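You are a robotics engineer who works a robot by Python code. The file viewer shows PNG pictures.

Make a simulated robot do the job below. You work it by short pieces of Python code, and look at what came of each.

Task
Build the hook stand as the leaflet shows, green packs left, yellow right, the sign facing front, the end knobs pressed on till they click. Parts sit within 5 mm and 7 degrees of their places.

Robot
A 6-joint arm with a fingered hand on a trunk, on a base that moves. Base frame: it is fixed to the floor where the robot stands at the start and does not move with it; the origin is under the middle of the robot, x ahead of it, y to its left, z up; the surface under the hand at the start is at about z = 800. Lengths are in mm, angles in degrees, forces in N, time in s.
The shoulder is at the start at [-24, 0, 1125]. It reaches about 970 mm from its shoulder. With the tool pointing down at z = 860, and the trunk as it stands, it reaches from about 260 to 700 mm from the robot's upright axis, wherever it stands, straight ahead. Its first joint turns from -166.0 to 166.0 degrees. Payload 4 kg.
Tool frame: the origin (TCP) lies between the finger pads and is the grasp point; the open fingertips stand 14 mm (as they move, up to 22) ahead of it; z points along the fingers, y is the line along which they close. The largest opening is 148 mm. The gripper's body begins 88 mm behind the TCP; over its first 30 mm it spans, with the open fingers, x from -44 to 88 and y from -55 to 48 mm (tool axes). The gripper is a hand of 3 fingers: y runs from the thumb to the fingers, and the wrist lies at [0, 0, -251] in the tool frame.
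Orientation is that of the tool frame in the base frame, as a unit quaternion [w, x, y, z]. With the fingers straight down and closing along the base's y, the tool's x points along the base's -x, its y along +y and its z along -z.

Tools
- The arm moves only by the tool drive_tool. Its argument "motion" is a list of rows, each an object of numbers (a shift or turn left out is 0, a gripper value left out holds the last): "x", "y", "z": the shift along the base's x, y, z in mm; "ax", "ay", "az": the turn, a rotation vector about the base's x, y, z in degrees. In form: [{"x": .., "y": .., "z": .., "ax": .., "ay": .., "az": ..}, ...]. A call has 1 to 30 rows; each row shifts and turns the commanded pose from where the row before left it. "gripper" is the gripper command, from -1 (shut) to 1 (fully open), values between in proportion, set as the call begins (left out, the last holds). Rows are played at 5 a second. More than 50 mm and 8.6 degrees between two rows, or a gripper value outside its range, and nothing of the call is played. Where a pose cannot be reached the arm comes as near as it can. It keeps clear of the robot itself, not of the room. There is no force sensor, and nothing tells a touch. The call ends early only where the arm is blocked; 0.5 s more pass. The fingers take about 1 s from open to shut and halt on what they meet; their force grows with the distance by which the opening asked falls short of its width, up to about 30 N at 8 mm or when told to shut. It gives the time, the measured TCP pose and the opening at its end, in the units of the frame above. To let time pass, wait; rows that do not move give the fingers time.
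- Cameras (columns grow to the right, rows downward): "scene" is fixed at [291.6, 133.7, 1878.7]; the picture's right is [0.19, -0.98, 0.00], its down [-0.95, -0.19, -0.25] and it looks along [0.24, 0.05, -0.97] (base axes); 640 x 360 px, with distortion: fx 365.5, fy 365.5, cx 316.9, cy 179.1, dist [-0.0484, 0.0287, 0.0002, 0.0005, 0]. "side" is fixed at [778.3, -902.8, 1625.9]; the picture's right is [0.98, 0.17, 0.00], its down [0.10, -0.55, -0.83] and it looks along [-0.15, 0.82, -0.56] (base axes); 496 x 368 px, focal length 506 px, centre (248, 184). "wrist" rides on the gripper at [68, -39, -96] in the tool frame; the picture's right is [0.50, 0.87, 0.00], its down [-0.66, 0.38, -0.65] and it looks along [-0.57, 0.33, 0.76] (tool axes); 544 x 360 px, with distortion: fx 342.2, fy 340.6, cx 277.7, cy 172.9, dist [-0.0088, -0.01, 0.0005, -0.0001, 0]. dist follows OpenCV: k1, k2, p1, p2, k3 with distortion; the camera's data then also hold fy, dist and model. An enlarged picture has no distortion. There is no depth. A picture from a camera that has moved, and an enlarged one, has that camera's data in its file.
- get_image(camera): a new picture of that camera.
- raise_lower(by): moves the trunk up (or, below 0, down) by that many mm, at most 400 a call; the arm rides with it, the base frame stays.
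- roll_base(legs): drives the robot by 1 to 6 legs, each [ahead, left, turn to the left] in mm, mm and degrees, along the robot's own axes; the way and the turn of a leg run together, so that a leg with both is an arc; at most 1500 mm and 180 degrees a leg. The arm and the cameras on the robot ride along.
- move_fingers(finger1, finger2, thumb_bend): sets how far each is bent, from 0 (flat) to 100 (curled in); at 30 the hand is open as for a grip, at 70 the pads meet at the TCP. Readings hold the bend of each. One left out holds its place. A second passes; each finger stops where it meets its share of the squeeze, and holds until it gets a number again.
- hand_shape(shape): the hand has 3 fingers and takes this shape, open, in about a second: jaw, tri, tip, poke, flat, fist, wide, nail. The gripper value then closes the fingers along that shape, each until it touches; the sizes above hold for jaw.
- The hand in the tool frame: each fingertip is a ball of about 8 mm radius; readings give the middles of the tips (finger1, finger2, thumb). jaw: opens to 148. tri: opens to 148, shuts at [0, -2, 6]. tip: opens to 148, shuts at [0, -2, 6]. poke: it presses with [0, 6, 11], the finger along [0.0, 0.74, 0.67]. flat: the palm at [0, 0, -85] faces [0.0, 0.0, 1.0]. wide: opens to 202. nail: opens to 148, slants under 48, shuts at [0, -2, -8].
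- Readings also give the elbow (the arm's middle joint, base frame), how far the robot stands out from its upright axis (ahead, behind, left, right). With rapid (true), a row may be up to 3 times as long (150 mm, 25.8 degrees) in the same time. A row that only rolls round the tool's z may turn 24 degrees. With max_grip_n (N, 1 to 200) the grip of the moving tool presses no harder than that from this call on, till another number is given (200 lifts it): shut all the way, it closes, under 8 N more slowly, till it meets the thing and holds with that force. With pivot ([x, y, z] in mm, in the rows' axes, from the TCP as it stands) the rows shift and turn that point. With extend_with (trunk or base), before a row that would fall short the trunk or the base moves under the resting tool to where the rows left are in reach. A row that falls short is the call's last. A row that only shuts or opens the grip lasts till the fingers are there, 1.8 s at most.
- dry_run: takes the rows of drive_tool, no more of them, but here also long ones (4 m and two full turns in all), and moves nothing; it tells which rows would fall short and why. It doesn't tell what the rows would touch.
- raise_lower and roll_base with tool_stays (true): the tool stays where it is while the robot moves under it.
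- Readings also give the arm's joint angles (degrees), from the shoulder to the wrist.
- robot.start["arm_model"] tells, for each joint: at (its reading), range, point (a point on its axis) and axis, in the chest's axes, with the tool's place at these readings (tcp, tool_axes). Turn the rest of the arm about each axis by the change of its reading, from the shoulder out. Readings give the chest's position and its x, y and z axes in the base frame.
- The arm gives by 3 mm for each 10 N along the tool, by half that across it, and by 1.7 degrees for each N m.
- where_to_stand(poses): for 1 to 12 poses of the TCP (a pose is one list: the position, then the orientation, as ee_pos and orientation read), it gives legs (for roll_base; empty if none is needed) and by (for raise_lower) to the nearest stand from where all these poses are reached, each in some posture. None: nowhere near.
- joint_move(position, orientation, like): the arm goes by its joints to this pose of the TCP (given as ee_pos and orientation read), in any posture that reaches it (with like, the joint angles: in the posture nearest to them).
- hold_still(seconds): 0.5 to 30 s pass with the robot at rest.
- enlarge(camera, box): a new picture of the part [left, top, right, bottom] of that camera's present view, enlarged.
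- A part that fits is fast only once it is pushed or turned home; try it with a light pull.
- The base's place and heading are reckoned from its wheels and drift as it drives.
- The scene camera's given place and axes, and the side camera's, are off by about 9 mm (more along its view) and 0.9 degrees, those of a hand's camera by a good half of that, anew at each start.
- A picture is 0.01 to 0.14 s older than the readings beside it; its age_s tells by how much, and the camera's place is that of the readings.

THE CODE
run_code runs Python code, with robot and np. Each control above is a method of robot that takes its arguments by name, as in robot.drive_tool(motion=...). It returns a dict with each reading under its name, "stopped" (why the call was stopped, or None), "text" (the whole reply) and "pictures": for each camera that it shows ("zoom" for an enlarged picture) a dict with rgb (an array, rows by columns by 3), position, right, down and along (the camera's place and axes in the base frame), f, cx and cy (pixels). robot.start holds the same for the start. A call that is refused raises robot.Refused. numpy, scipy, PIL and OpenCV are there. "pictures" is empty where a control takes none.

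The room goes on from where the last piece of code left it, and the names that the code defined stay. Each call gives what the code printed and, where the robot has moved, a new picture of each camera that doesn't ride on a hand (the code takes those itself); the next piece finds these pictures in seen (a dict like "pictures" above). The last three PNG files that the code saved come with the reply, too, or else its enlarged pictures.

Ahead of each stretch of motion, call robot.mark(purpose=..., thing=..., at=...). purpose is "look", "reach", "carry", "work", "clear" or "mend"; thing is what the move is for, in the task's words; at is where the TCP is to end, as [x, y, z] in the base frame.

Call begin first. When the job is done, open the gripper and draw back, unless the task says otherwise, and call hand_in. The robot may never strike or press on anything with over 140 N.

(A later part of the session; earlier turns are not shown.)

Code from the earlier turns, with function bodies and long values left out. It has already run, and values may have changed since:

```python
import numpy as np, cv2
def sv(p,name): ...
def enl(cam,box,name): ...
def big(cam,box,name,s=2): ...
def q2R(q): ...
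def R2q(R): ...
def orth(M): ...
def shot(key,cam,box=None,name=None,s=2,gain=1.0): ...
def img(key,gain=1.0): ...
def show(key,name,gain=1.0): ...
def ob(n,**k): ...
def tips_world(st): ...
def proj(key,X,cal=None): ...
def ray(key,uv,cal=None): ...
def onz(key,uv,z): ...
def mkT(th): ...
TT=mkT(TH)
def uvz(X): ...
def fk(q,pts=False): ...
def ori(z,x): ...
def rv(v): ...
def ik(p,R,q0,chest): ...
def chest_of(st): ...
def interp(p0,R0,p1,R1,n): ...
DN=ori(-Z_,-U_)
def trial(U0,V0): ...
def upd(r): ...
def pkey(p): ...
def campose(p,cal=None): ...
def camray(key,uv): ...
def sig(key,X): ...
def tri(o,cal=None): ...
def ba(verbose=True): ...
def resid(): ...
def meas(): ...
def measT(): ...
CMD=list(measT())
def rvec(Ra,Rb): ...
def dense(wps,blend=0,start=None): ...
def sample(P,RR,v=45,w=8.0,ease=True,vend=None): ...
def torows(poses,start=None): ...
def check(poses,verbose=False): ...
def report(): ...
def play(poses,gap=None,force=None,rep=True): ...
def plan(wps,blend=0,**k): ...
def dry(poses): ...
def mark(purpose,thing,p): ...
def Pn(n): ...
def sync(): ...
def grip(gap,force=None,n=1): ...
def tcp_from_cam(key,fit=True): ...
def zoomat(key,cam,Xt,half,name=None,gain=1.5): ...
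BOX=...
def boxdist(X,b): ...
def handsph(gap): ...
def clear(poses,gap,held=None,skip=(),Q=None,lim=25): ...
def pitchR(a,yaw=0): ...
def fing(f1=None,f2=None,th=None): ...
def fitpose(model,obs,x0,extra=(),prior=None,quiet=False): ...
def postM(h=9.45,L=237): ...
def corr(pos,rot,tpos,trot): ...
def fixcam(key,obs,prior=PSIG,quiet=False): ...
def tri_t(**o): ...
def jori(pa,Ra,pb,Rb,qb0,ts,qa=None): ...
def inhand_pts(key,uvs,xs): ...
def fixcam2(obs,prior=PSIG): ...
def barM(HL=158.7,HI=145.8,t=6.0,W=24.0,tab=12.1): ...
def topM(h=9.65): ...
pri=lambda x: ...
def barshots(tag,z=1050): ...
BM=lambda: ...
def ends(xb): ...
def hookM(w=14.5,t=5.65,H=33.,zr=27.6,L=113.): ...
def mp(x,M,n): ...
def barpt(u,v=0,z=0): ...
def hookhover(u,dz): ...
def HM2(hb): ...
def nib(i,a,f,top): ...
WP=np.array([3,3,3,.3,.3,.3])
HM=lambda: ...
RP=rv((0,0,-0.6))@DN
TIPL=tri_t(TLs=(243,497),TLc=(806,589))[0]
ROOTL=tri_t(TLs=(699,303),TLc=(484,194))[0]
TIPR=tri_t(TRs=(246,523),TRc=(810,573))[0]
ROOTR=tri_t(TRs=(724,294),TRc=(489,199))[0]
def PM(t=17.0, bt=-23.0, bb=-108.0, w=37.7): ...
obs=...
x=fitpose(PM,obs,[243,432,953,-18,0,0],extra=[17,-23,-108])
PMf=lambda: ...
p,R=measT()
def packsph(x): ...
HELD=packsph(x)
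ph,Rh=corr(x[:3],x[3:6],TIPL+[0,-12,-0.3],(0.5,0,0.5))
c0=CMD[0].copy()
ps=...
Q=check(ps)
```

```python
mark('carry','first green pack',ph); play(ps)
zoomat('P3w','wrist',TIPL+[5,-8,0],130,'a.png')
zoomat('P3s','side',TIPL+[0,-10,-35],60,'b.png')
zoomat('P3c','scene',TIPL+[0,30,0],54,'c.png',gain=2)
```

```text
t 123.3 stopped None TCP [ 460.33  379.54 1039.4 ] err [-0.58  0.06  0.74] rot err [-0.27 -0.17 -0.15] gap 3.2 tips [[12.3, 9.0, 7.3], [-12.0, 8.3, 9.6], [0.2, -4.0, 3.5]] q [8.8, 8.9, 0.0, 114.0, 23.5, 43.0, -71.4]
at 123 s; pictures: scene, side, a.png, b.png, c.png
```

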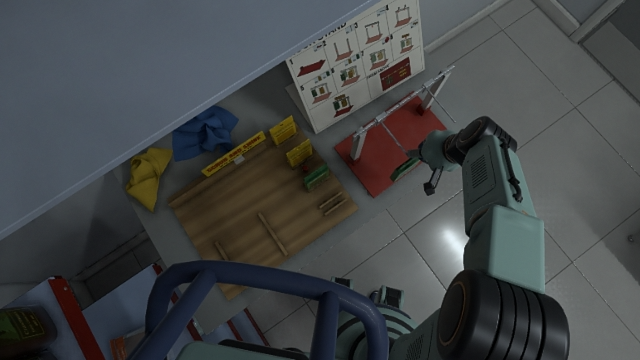

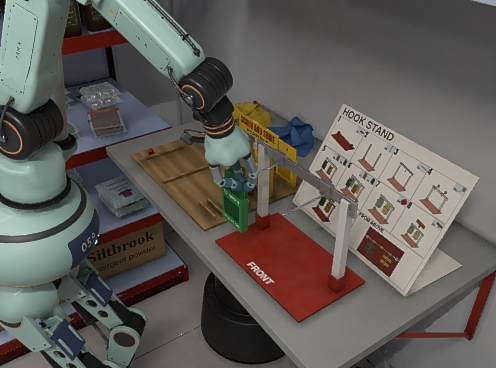

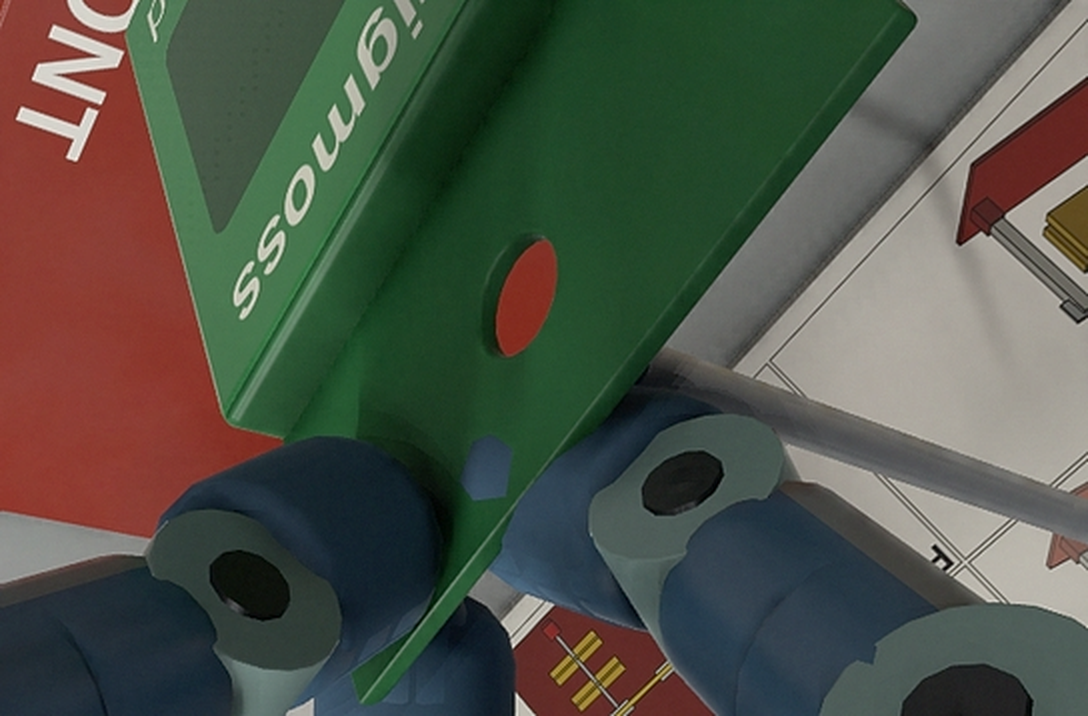

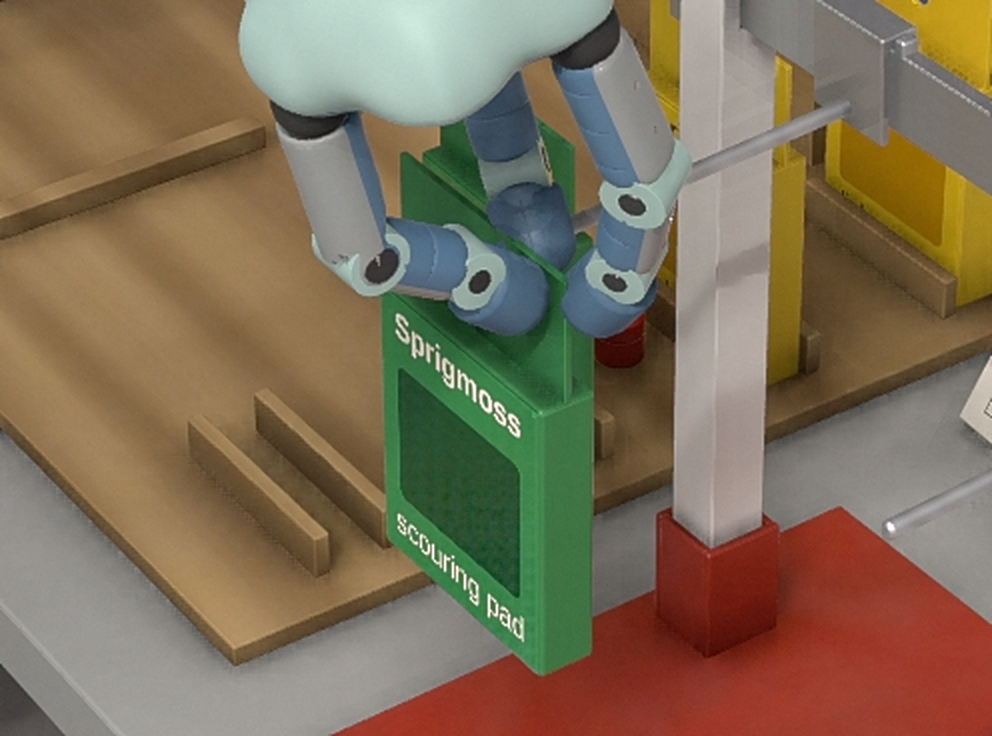

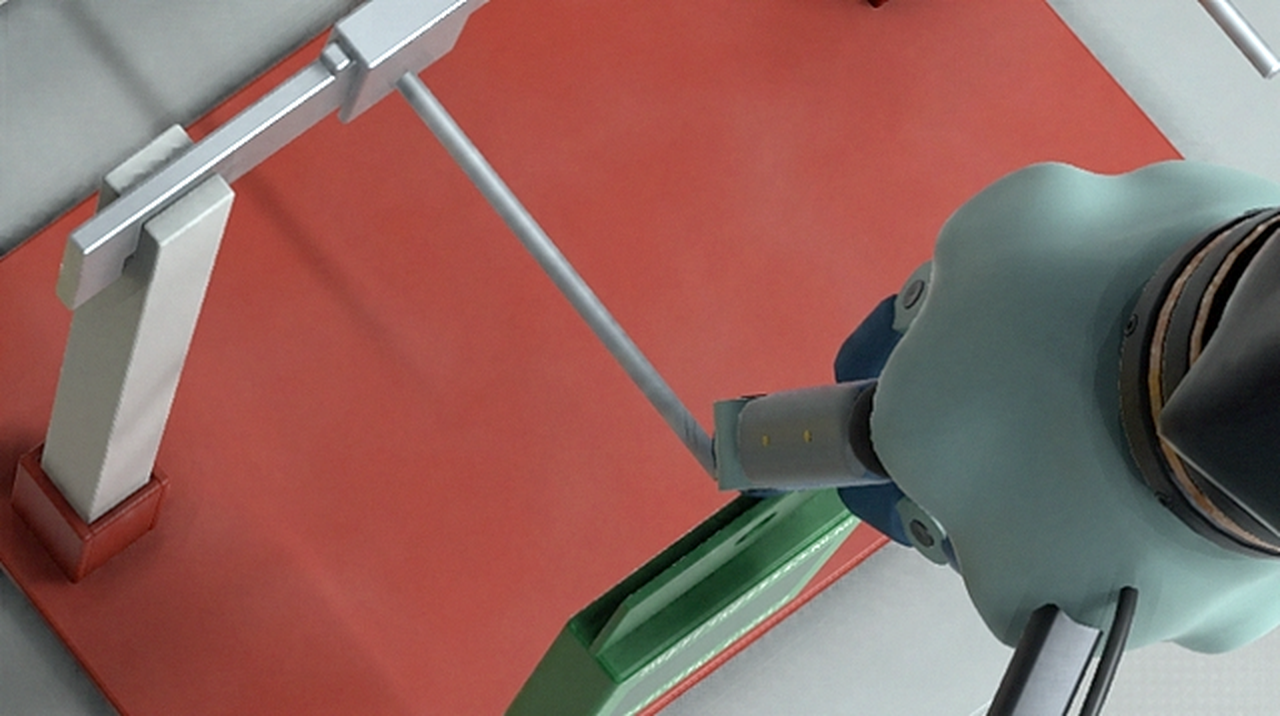

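```python
def PM(t=15.0,bt=-22.0,bb=-107.4,w=37.7):
    return {'TLf':(-w,-1.1,16.3),'TRf':(w,-1.1,16.3),'TRb':(w,1.1,16.3),'TLb':(-w,1.1,16.3),'TR':(w,0,16.3),'TL':(-w,0,16.3),'hf':(0,-1.1,0),'h':(0,0,0),'btl':(-w,t/2,bt),
     'ftl':(-w,-t/2,bt),'ftr':(w,-t/2,bt),'btr':(w,t/2,bt),'fbl':(-w,-t/2,bb),'fbr':(w,-t/2,bb),'bbr':(w,t/2,bb),'cr':(w,-1.1,bt)}
so=[('P3s','TL',(403,153)),('P3s','TR',(567,277)),('P3s','ftr',(543,414)),('P3s','btr',(594,394)),('P3s','fbl',(387,540)),('P3s','fbr',(541,675)),('P3s','bbr',(592,653)),
 ('P3c','hf',(757,528)),('P3c','TL',(624,603)),('P3c','btl',(568,622)),('P3c','ftl',(617,685))]
x=fitpose(PM,so,np.r_[TIPL+[0,-12,0],0,0,0])
wo=[('TRf',(363,704)),('TLb',(918,19)),('hf',(519,295)),('ftr',(224,418))]
xw=fitpose(PM,[('P3w',n,uv) for n,uv in wo]+so,x)
t=fixcam2([('P3w',mp(x,PM(),n),uv) for n,uv in wo],prior=WP)
def rodline(key,tip,root,ss=(0,0.1,0.2,0.4,0.6,0.8)):
    return [proj(key,TT@(tip+(root-tip)*s)).round(0).tolist() for s in ss]
print(rodline('P3w',TIPL,ROOTL)); print(TIPL)
def overlay(key,name,pts,gain=1.5):
    show(key,name,gain=gain)
    from PIL import Image,ImageDraw
    im=Image.open(name).convert('RGB'); d=ImageDraw.Draw(im)
    for X in pts:
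        u,v=proj(key,TT@np.array(X,float)); d.ellipse([u-2.5,v-2.5,u+2.5,v+2.5],fill=(255,0,255))
    im.save(name)
overlay('P3w','a.png',[TIPL+(ROOTL-TIPL)*s for s in np.linspace(-0.12,1,29)])
```

```text
pos [ 433.72  384.08 1023.3 ] rot [-0.65 -0.57  0.47] extra [] sd [0.16 0.15 0.21 0.18 0.18 0.22]
[('P3s', 'TL', [2.0, 2.0]), ('P3s', 'TR', [-1.0, -1.0]), ('P3s', 'ftr', [-0.0, 1.0]), ('P3s', 'btr', [3.0, 0.0]), ('P3s', 'fbl', [-1.0, 1.0]), ('P3s', 'fbr', [-3.0, -2.0]), ('P3s', 'bbr', [2.0, -3.0]), ('P3c', 'hf', [1.0, 3.0]), ('P3c', 'TL', [-1.0, -1.0]), ('P3c', 'btl', [-2.0, -4.0]), ('P3c', 'ftl', [2.0, 4.0])]
pos [ 435.09  383.54 1024.31] rot [-0.75 -0.34  0.15] extra [] sd [0.11 0.11 0.14 0.16 0.17 0.18]
[('P3w', 'TRf', [2.0, 1.0]), ('P3w', 'TLb', [-10.0, 11.0]), ('P3w', 'hf', [-1.0, 3.0]), ('P3w', 'ftr', [-3.0, -3.0]), ('P3s', 'TL', [-0.0, 3.0]), ('P3s', 'TR', [-2.0, -2.0]), ('P3s', 'ftr', [-1.0, 0.0]), ('P3s', 'btr', [2.0, -1.0]), ('P3s', 'fbl', [-1.0, 2.0]), ('P3s', 'fbr', [-2.0, -2.0]), ('P3s', 'bbr', [3.0, -4.0]), ('P3c', 'hf', [-7.0, 6.0]), ('P3c', 'TL', [-8.0, 3.0]), ('P3c', 'btl', [-9.0, -0.0]), ('P3c', 'ftl', [-4.0, 8.0])]
camfix [ 0.46 -2.15 -1.04 -0.26  0.28 -0.16] [[2.0, 1.5], [-1.6, 3.4], [2.0, 0.0], [-3.4, -4.6]]
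TCP fit [ 458.76  379.84 1038.29] fit-CMD [-2.16  0.35 -0.36]
[[629.0, 360.0], [715.0, 389.0], [794.0, 417.0], [934.0, 465.0], [1056.0, 507.0], [1162.0, 544.0]]
[ 434.75  395.8  1026.03]
at 123 s; pictures: a.png
```

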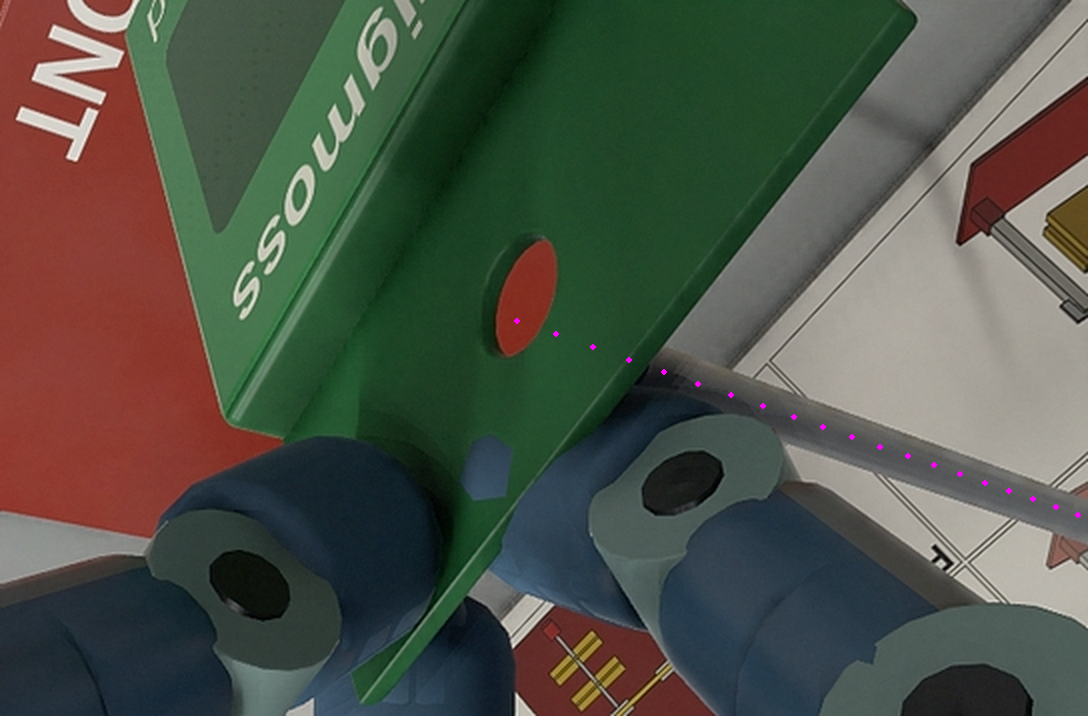

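```python
def onrod(tip,root,V): return tip+(root-tip)*(V-tip[1])/(root[1]-tip[1])
OFF=CMD[0]-x[:3]; Rh=CMD[1].copy()
ps=[(onrod(TIPL,ROOTL,V)+OFF,Rh) for V in (387,391,396,401,405)]
mark('carry','first green pack',onrod(TIPL,ROOTL,471.5)+OFF); play(ps)
zoomat('P4w','wrist',TIPL+[5,8,0],130,'a.png')
zoomat('P4s','side',TIPL+[0,30,-15],60,'b.png')
```

```text
t 124.5 stopped None TCP [ 461.27  400.46 1041.3 ] err [-0.58  0.06 -0.37] rot err [-0.27 -0.17 -0.15] gap 3.2 tips [[12.3, 9.0, 7.3], [-12.0, 8.3, 9.6], [0.2, -4.0, 3.5]] q [6.6, 10.4, 0.0, 111.3, 22.4, 43.4, -68.2]
at 125 s; pictures: scene, side, a.png, b.png
```

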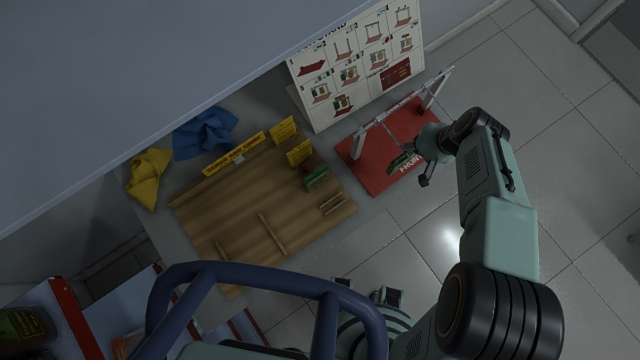

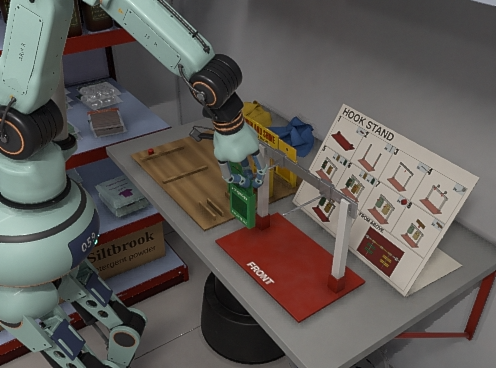

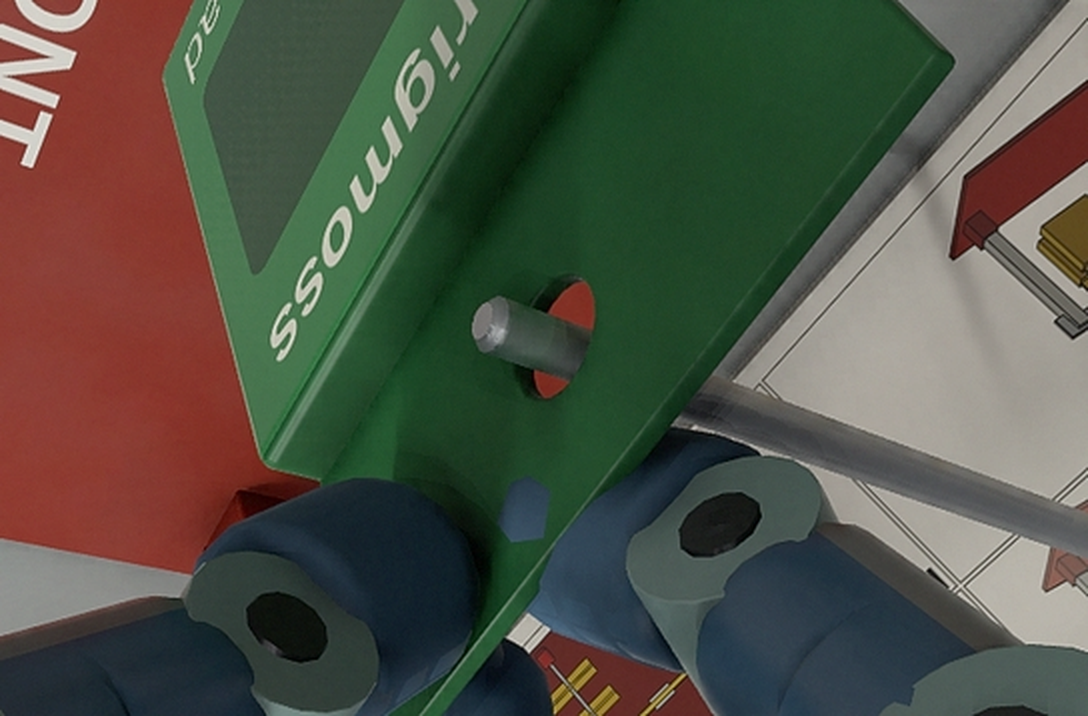

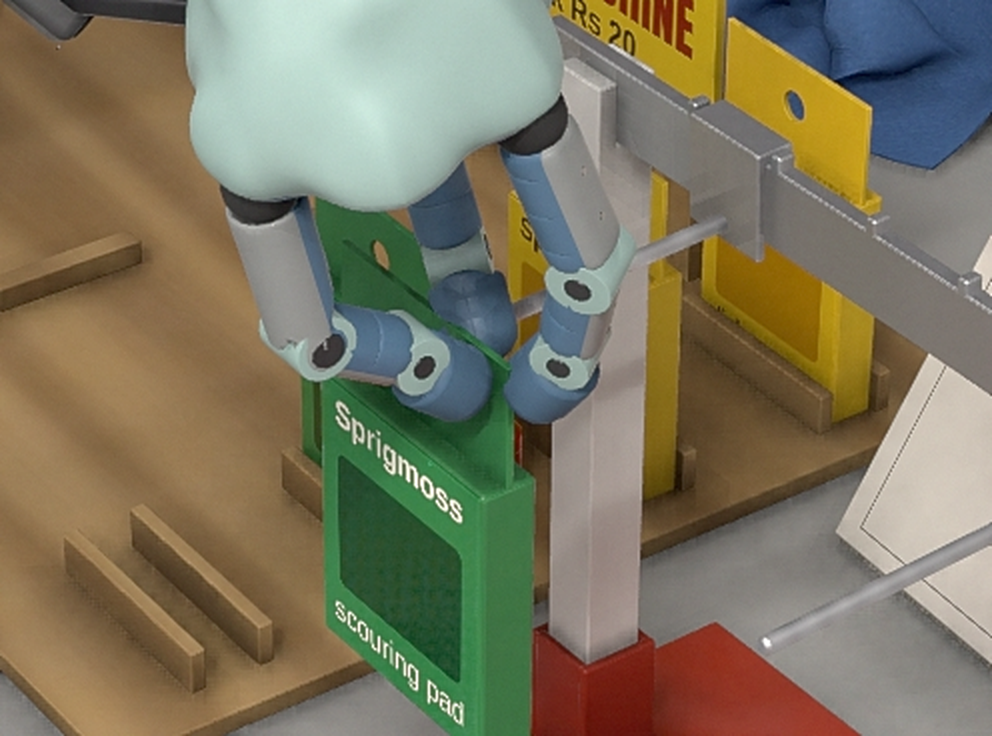

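```python
ps=[(onrod(TIPL,ROOTL,V)+OFF+[0.4,0,0],Rh) for V in (413,428,444,458,467,471)]+[(onrod(TIPL,ROOTL,471.5)+OFF+[0.4,0,-0.8],Rh)]
clear(ps,4,held=None,skip=('rodL',))
play(ps)
zoomat('P5w','wrist',onrod(TIPL,ROOTL,475)+[5,0,0],150,'a.png')
zoomat('P5s','side',onrod(TIPL,ROOTL,470)+[0,0,-30],60,'b.png')
zoomat('P5c','scene',onrod(TIPL,ROOTL,470),54,'c.png',gain=2)
```

```text
clearance (mm,row) {('hand', 'xbar'): (18, 6), ('hand', 'hookL'): (15, 6)}
t 126.2 stopped None TCP [ 461.4   466.73 1041.8 ] err [-0.17 -0.17 -1.13] rot err [-0.27 -0.17 -0.15] gap 3.2 tips [[12.3, 9.0, 7.3], [-12.0, 8.3, 9.6], [0.2, -4.0, 3.5]] q [0.0, 15.8, 0.0, 102.5, 18.9, 44.5, -58.8]
at 126 s; pictures: scene, side, a.png, b.png, c.png
```

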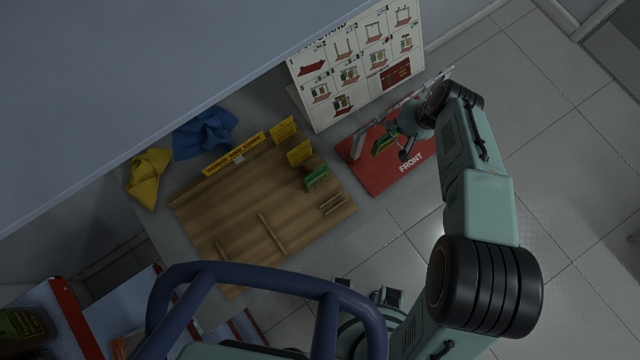

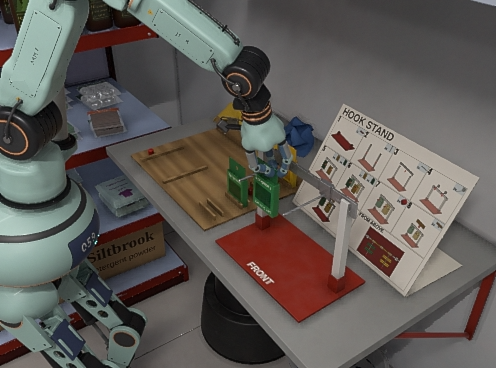

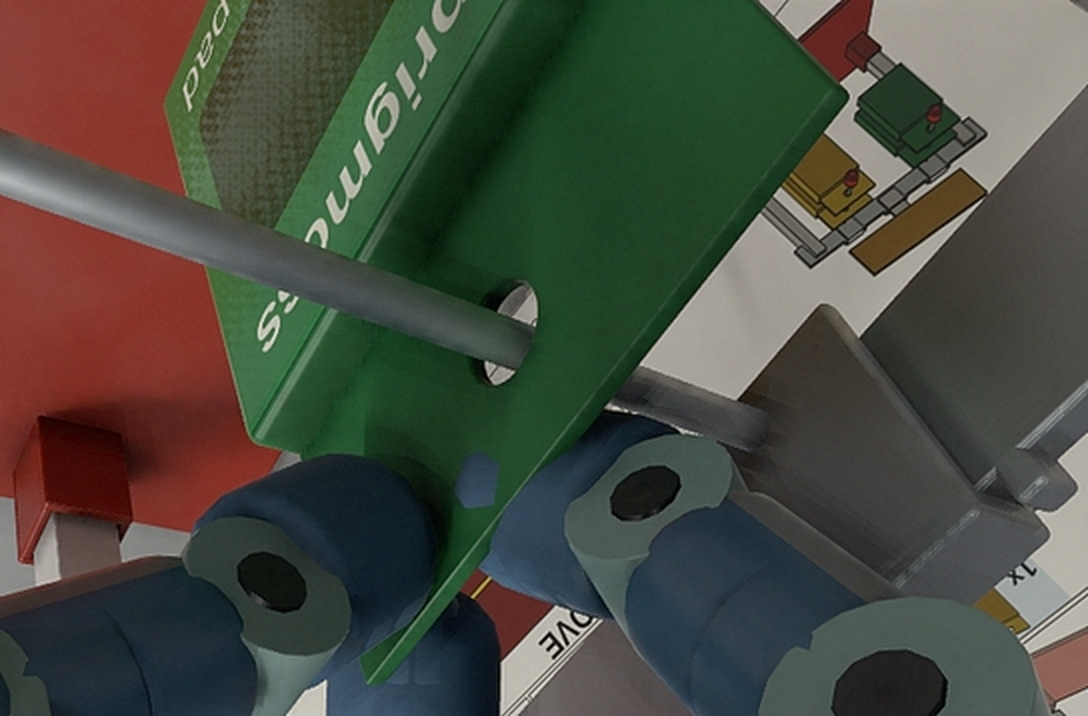

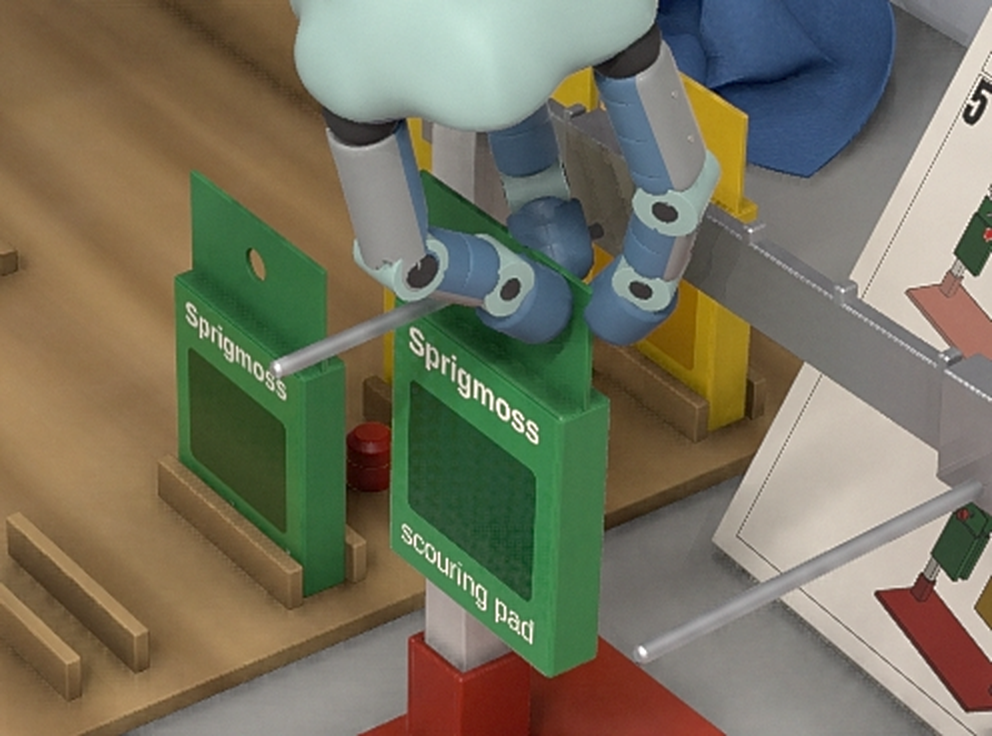

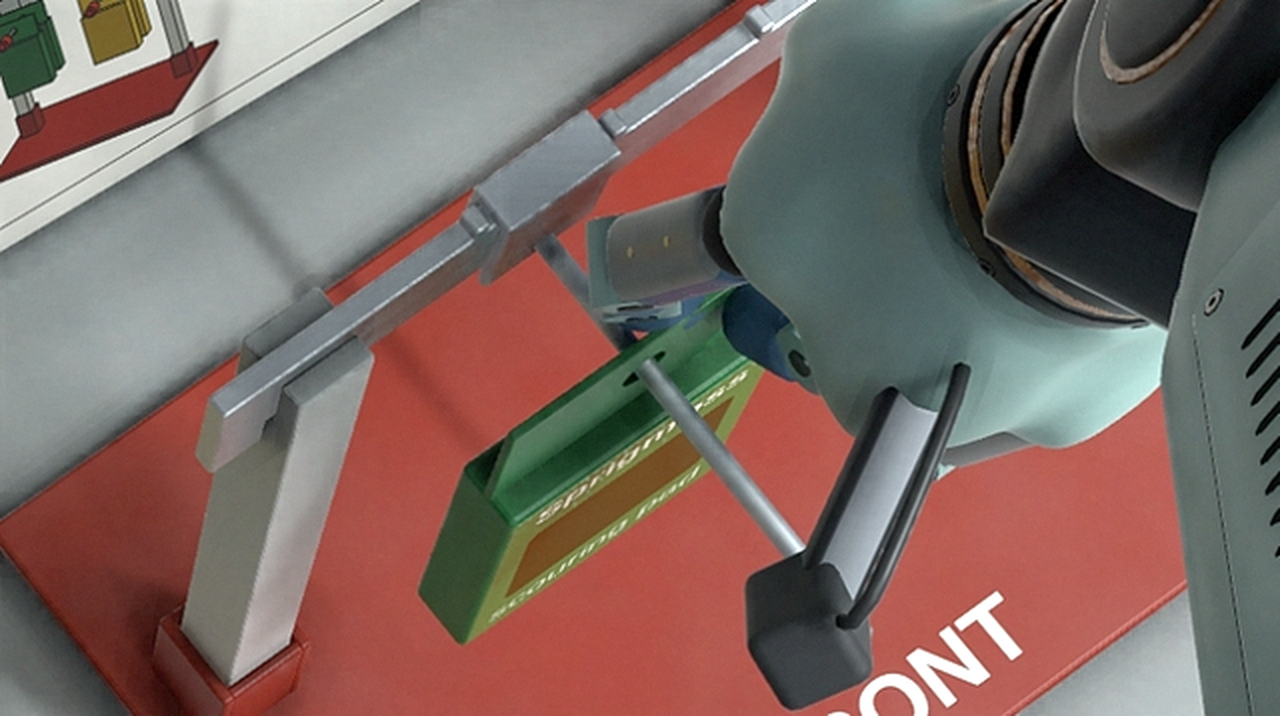

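```python
so=[('P5s','TL',(423,171)),('P5s','TR',(590,291)),('P5s','ftr',(562,421)),('P5s','btr',(609,401)),('P5s','fbl',(391,546)),('P5s','fbr',(553,677)),('P5s','bbr',(598,656)),
 ('P5c','hf',(644,368)),('P5c','TL',(510,433)),('P5c','btl',(466,464)),('P5c','ftl',(513,527)),('P5c','fbl',(464,644))]
x=fitpose(PM,so,np.r_[onrod(TIPL,ROOTL,471),0,0,0])
print('root',tri_t(P5c=(545,244),TLs=(699,303)), 'tip px',proj('P5s',TT@TIPL),'R',proj('P5s',TT@TIPR))
BOX['G1']=((396,462,915),(473,480,1044))
c0=CMD[0].copy(); R0=CMD[1].copy()
y1=np.array([243.8+22.5+2.6,605.0+1+1.4,960.])
ps=[(c0+[0,0.5,12],R0),(c0+[0,-1,34],R0)]+plan([(c0+[0,-1,34],R0),(np.array([450,466,1092.]),R0),(np.array([310,500,1090.]),RP),(y1+[0,-10,55],RP),(y1,RP)],blend=35,vend=[0.55,0.25,0.08])
Q=check(ps); clear(ps,30,Q=Q); print(np.array([p for p,R in ps]).round(0)); dry(ps)
```

```text
pos [ 434.77  469.93 1026.64] rot [-0.41 -0.09  0.2 ] extra [] sd [0.16 0.16 0.21 0.16 0.16 0.23]
[('P5s', 'TL', [3.0, 2.0]), ('P5s', 'TR', [-2.0, 2.0]), ('P5s', 'ftr', [-2.0, 1.0]), ('P5s', 'btr', [1.0, -1.0]), ('P5s', 'fbl', [-1.0, -2.0]), ('P5s', 'fbr', [0.0, -1.0]), ('P5s', 'bbr', [3.0, -3.0]), ('P5c', 'hf', [-2.0, 3.0]), ('P5c', 'TL', [-1.0, -1.0]), ('P5c', 'btl', [-0.0, -6.0]), ('P5c', 'ftl', [4.0, 4.0]), ('P5c', 'fbl', [2.0, 1.0])]
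root (array([ 433.83,  502.81, 1029.49]), array([0.64, 0.51])) tip px [274.42 368.79] R [640.36 651.76]
rows 13 ik err 0.0 end q [-32.  34.   0.  87.  -5.  53. -12.] max dq [ 7.  5.  0.  4.  7.  4. 11.] min|q6| 46.0
clearance (mm,row) {('hand', 'xbar'): (15, 0), ('hand', 'hookL'): (13, 0), ('hand', 'rodL'): (12, 0), ('hand', 'G1'): (0, 0), ('hand', 'Y1'): (14, 12)}
[[ 462.  467. 1055.]
 [ 462.  466. 1077.]
 [ 461.  466. 1063.]
 [ 431.  471. 1090.]
 [ 389.  481. 1091.]
 [ 346.  491. 1091.]
 [ 309.  510. 1081.]
 [ 292.  542. 1057.]
 [ 278.  575. 1032.]
 [ 270.  599.  997.]
 [ 269.  605.  974.]
 [ 269.  607.  963.]
 [ 269.  607.  960.]]
every row is in reach
fingertips at the last pose, as now bent (base frame): [[611.0, 270.0, 952.0], [628.0, 253.0, 951.0], [610.0, 252.0, 956.0]]
at 126 s; pictures: scene, side
```

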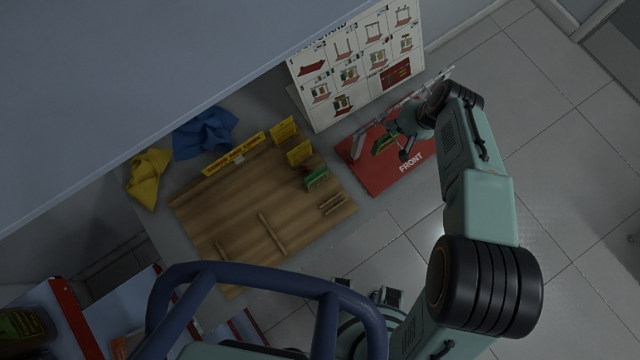

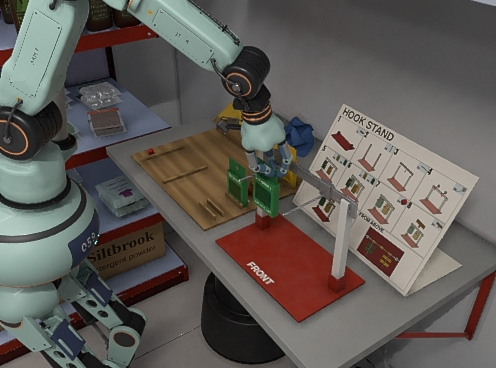

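```python
def planfrom(start,wps,**k):
    sv=[CMD[0],CMD[1]]; CMD[0],CMD[1]=start[0].copy(),start[1].copy()
    try: return plan(wps,**k)
    finally: CMD[0],CMD[1]=sv
c0=CMD[0]+[0,1.4,0]
ps=[(c0+[0,0.5,12],R0)]+planfrom((c0+[0,0.5,12],R0),[(c0+[0,-1,50],R0),(np.array([310,500,1090.]),RP),(y1+[0,-10,55],RP),(y1,RP)],blend=25,vend=[0.55,0.25,0.08])
Q=check(ps); clear(ps,30,Q=Q); print(np.array([p for p,R in ps]).round(0))
```

```text
rows 12 ik err 0.0 end q [-32.  34.   0.  87.  -5.  53. -12.] max dq [ 7.  5.  0.  4.  7.  4. 11.] min|q6| 46.0
clearance (mm,row) {('hand', 'xbar'): (14, 0), ('hand', 'hookL'): (11, 0), ('hand', 'rodL'): (12, 0), ('hand', 'G1'): (0, 0), ('hand', 'Y1'): (14, 11)}
[[ 462.  469. 1055.]
 [ 461.  468. 1074.]
 [ 428.  475. 1092.]
 [ 385.  484. 1091.]
 [ 343.  493. 1091.]
 [ 306.  511. 1081.]
 [ 292.  543. 1057.]
 [ 278.  576. 1031.]
 [ 269.  600.  998.]
 [ 269.  605.  974.]
 [ 269.  607.  963.]
 [ 269.  607.  960.]]
at 126 s; pictures: none, as the robot has not moved
```

```python
ps[1]=(c0+[0,-0.5,36],R0)
mark('carry','first green pack',c0); play([(c0,R0)])
mark('clear','first green pack',c0+[0,0,36]); fing(62.5,62.5,60)
play(ps[:2],rep=False) if False else None
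zoomat('P6w','wrist',onrod(TIPL,ROOTL,475)+[5,0,0],150,'a.png')
zoomat('P6s','side',onrod(TIPL,ROOTL,470)+[0,0,-30],60,'b.png')
```

```text
t 126.8 stopped None TCP [ 461.71  467.57 1042.8 ] err [ 0.14 -0.73 -0.13] rot err [-0.27 -0.17 -0.15] gap 3.2 tips [[12.3, 9.0, 7.3], [-12.0, 8.3, 9.6], [0.2, -4.0, 3.5]] q [-0.1, 16.0, 0.0, 102.2, 18.9, 44.7, -58.7]
t 128.1 stopped None TCP [ 461.71  467.57 1043.  ] err [ 0.14 -0.73  0.07] rot err [-0.1  -0.24 -0.1 ] gap 27.4 tips [[19.2, 11.2, 6.4], [-18.7, 10.4, 5.7], [0.0, -26.1, 6.7]] q [-0.1, 16.0, 0.0, 102.2, 18.9, 44.7, -58.7]
bend [62.0, 62.0, 60.0]
at 128 s; pictures: scene, side, a.png, b.png
```

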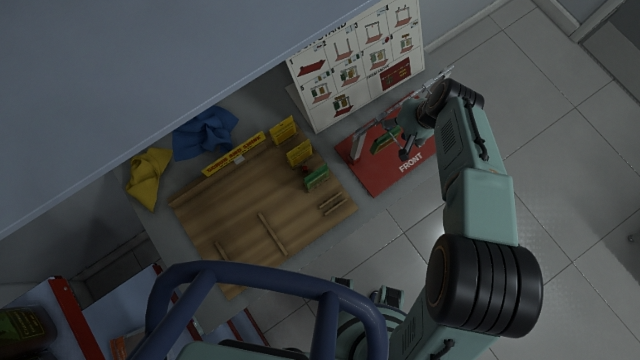

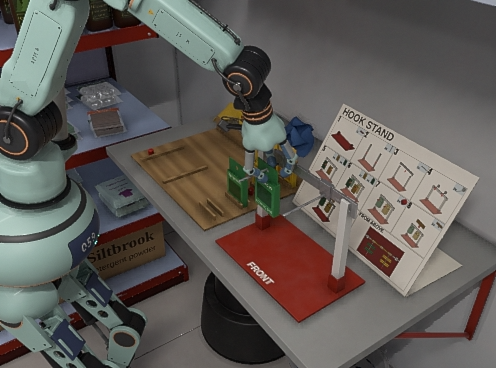

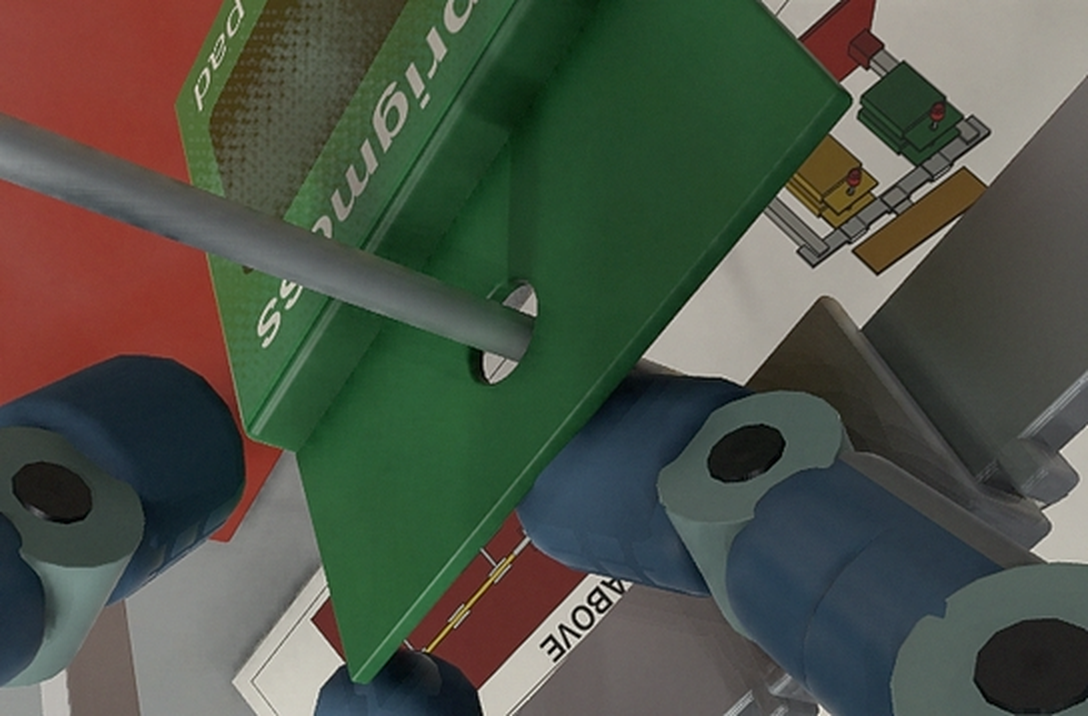

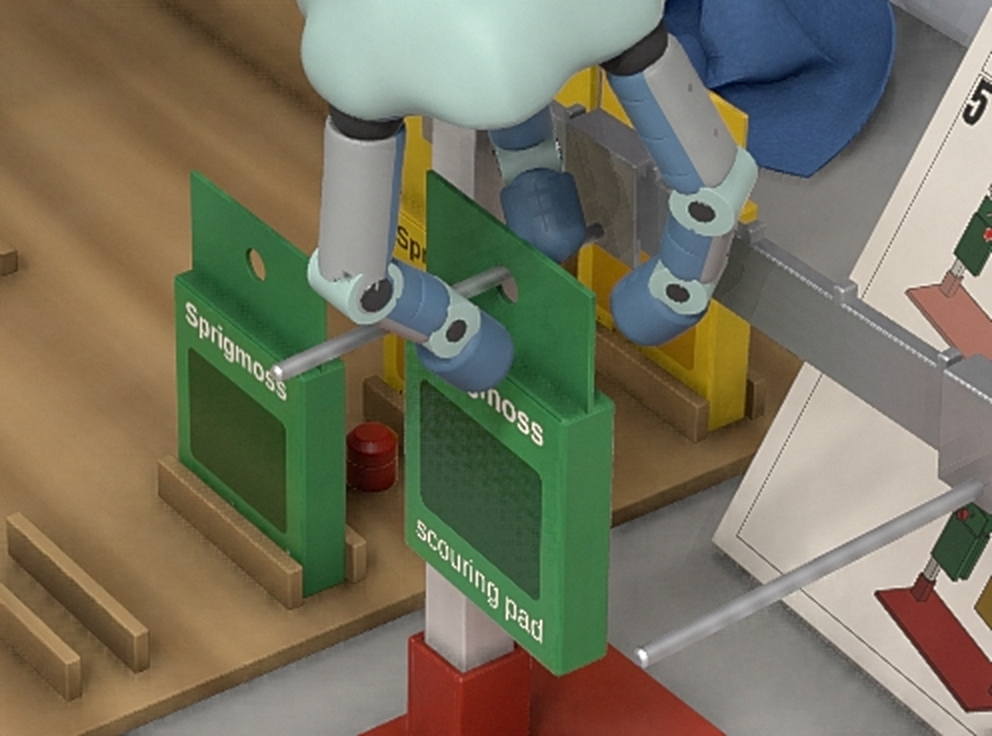

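```python
mark('reach','first yellow pack',y1); play(ps,gap=40)
zoomat('Q1w','wrist',(250,605,920),140,'a.png')
zoomat('Q1s','side',onrod(TIPL,ROOTL,455)+[0,0,-30],60,'b.png')
zoomat('Q1c','scene',(505,460,1030),80,'c.png',gain=2)
for n in ('Y1TL','Y1TR','Y1h'): print(n,proj('Q1w',TT@Pn(n)))
```

```text
t 131.1 stopped None TCP [268.32 606.12 958.5 ] err [-0.58 -1.28 -1.5 ] rot err [-0.21 -0.08 -0.11] gap 39.8 tips [[23.5, 13.7, 6.1], [-23.8, 14.1, 5.6], [-0.3, -28.9, 6.1]] q [-31.8, 33.9, 0.0, 86.5, -5.2, 53.4, -11.1]
Y1TL [814.72  23.88]
Y1TR [405.04 623.73]
Y1h [564.57 295.49]
at 131 s; pictures: scene, side, a.png, b.png, c.png
```

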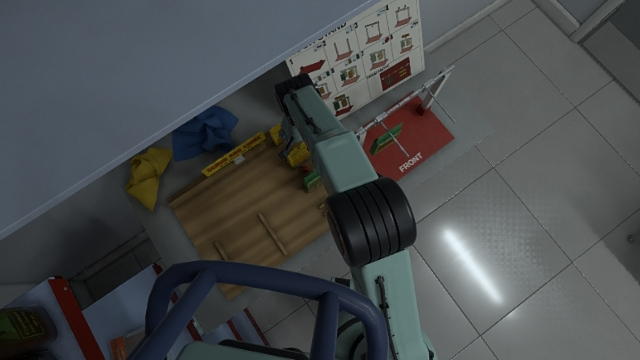

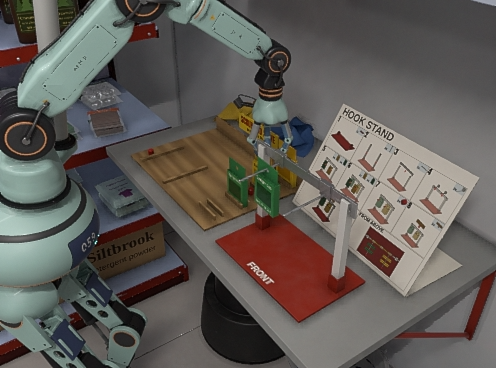

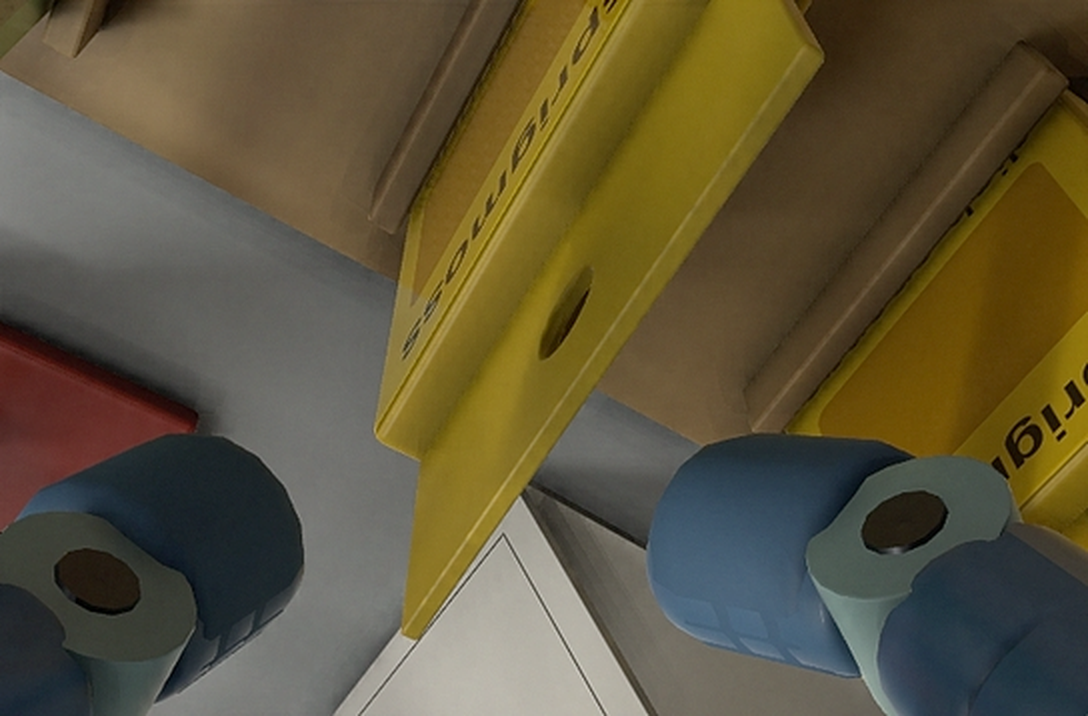

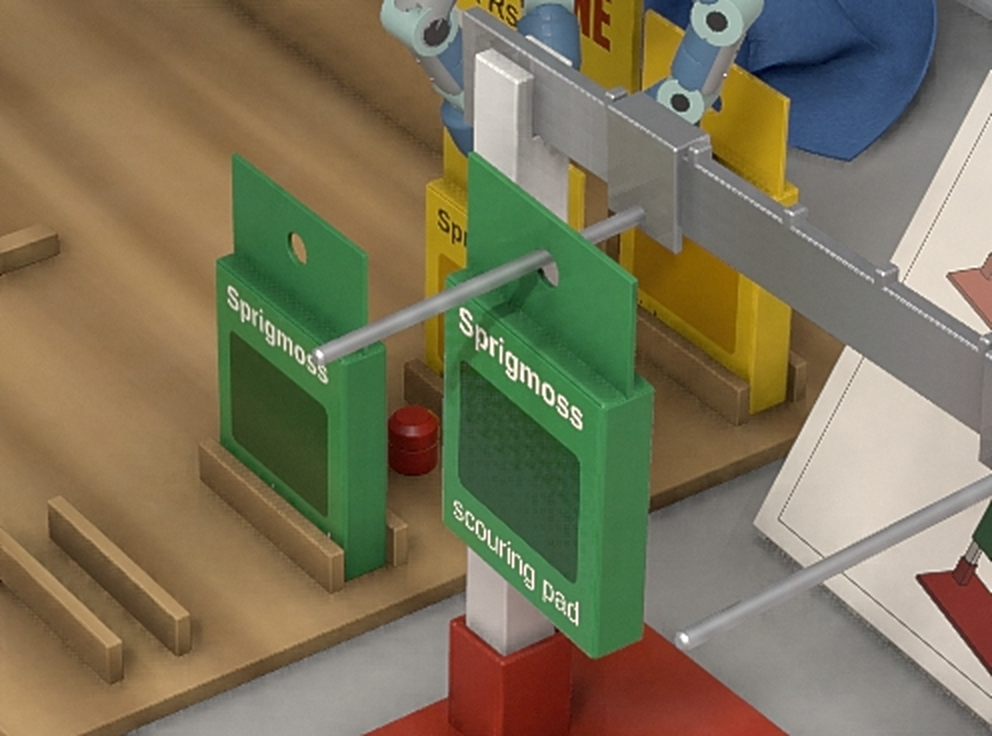

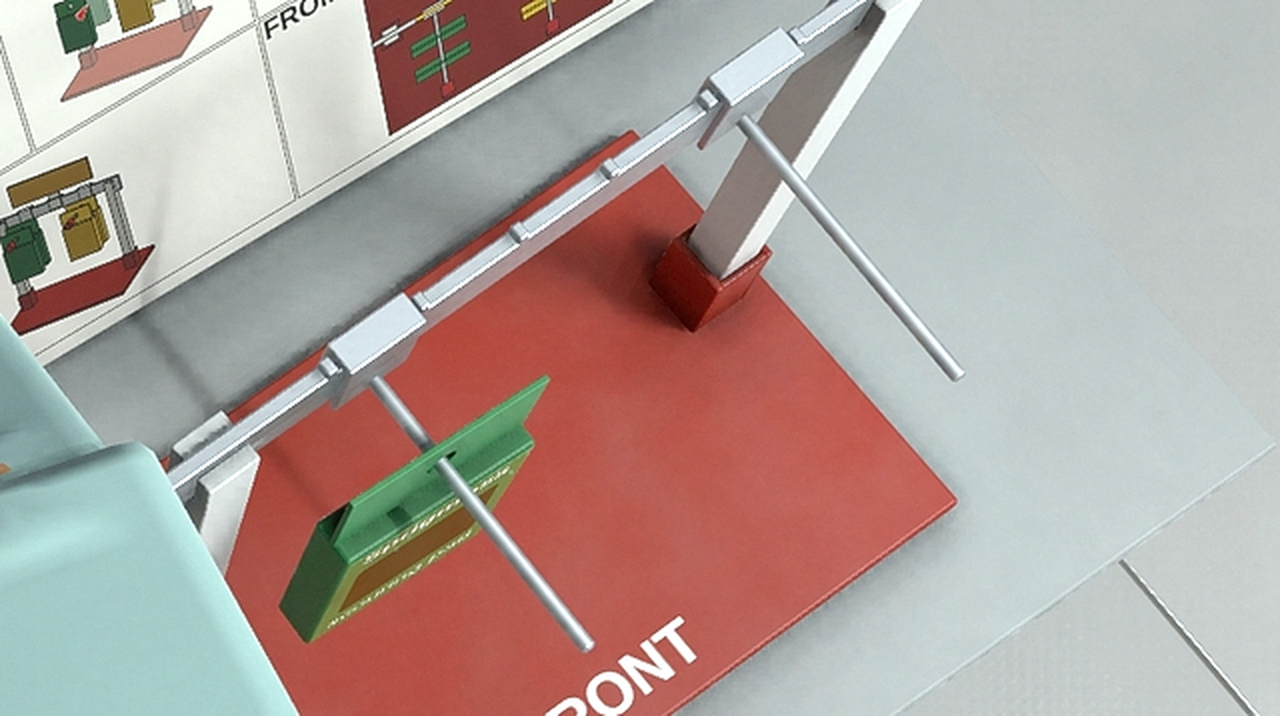

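```python
so=[('Q1s','TL',(470,153)),('Q1s','TR',(635,278)),('Q1s','ftr',(607,405)),('Q1s','btr',(654,386)),('Q1s','fbl',(443,521)),('Q1s','fbr',(595,659)),('Q1s','bbr',(642,638)),
 ('Q1c','TR',(548,377)),('Q1c','TL',(350,503)),('Q1c','btl',(318,522)),('Q1c','ftl',(350,565)),('Q1c','fbl',(312,643)),('Q1c','ftr',(535,445))]
xg1=fitpose(PM,so,np.r_[onrod(TIPL,ROOTL,471),0,0,0])
TIPL=tri_t(Q1s=(319,356),Q1c=(588,646))[0]; ROOTL=tri_t(Q1s=(640,214),Q1c=(374,380))[0]; 
TIPR2=tri_t(Q1s=(683,639),Q1c=(958,375)); print(TIPL,ROOTL,TIPR2,TIPR)
t=fixcam2([('Q1w',Pn('Y1TR'),(411,635)),('Q1w',Pn('Y1h'),(566,312)),('Q1w',Pn('Y1TL'),(817,55))],prior=WP)
b=t-CMD[0]
g=np.array([243.8+24.0,604.9+0.6,931.8])-b+[0,-0.5,-0.3]; print(g)
```

```text
pos [ 435.73  470.94 1026.76] rot [ 0.65  0.87 -1.61] extra [] sd [0.18 0.18 0.23 0.17 0.18 0.22]
[('Q1s', 'TL', [1.0, 3.0]), ('Q1s', 'TR', [1.0, 2.0]), ('Q1s', 'ftr', [1.0, -1.0]), ('Q1s', 'btr', [2.0, -2.0]), ('Q1s', 'fbl', [0.0, -2.0]), ('Q1s', 'fbr', [-2.0, 0.0]), ('Q1s', 'bbr', [1.0, -2.0]), ('Q1c', 'TR', [-0.0, 3.0]), ('Q1c', 'TL', [-2.0, 0.0]), ('Q1c', 'btl', [-1.0, -4.0]), ('Q1c', 'ftl', [3.0, 2.0]), ('Q1c', 'fbl', [3.0, 0.0]), ('Q1c', 'ftr', [-1.0, 7.0])]
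[ 434.88  396.37 1024.59] [ 433.9   503.19 1029.69] (array([ 584.54,  397.74, 1024.7 ]), array([0.19, 0.38])) [ 584.69  397.39 1026.17]
camfix [-0.75 -1.48 -2.3  -0.07  0.11 -0.06] [[0.7, -0.2], [-2.2, -1.1], [1.8, 1.9]]
TCP fit [266.23 605.73 958.11] fit-CMD [-2.67 -1.67 -1.89]
[270.47 606.67 933.39]
at 131 s; pictures: none, as the robot has not moved
```

```python
TIPR=TIPR2[0]; ROOTR=ROOTR+[0,0,0.2]
mark('reach','first yellow pack',g)
play([(g+[-0.3,0,14],RP),(g+[0,0,4],RP),(g,RP)])
fing(70,70,72)
mark('carry','first yellow pack',TIPR+[25,-16,13])
play([(g+[0,0,z],RP) for z in (0.5,3,8,15,24,32,36)])
zoomat('Q2w','wrist',(250,605,957),140,'a.png')
zoomat('Q2s','side',(245,600,915),60,'b.png')
zoomat('Q2c','scene',(245,600,930),54,'c.png',gain=2)
```

```text
t 132.1 stopped None TCP [270.33 607.49 932.7 ] err [-0.14  0.81 -0.69] rot err [-0.21 -0.08 -0.11] gap 39.8 tips [[23.5, 13.7, 6.1], [-23.8, 14.1, 5.6], [-0.3, -28.9, 6.1]] q [-31.4, 36.1, 0.0, 87.2, -5.4, 50.5, -11.1]
t 133.3 stopped None TCP [270.26 607.56 933.1 ] err [-0.21  0.89 -0.29] rot err [-0.21 -0.08 -0.11] gap 3.2 tips [[10.5, 8.4, 8.8], [-11.1, 8.1, 8.6], [-0.5, -7.7, 5.4]] q [-31.4, 36.1, 0.0, 87.3, -5.3, 50.5, -11.1]
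bend [66.0, 66.0, 71.0]
t 135.1 stopped None TCP [269.94 606.15 968.  ] err [-0.53 -0.52 -1.39] rot err [-0.21 -0.08 -0.11] gap 2.1 tips [[11.3, 9.2, 9.3], [-11.1, 9.0, 7.9], [-0.3, -4.0, 4.1]] q [-31.6, 33.0, 0.0, 86.2, -5.1, 54.6, -11.4]
at 135 s; pictures: scene, side, a.png, b.png, c.png
```

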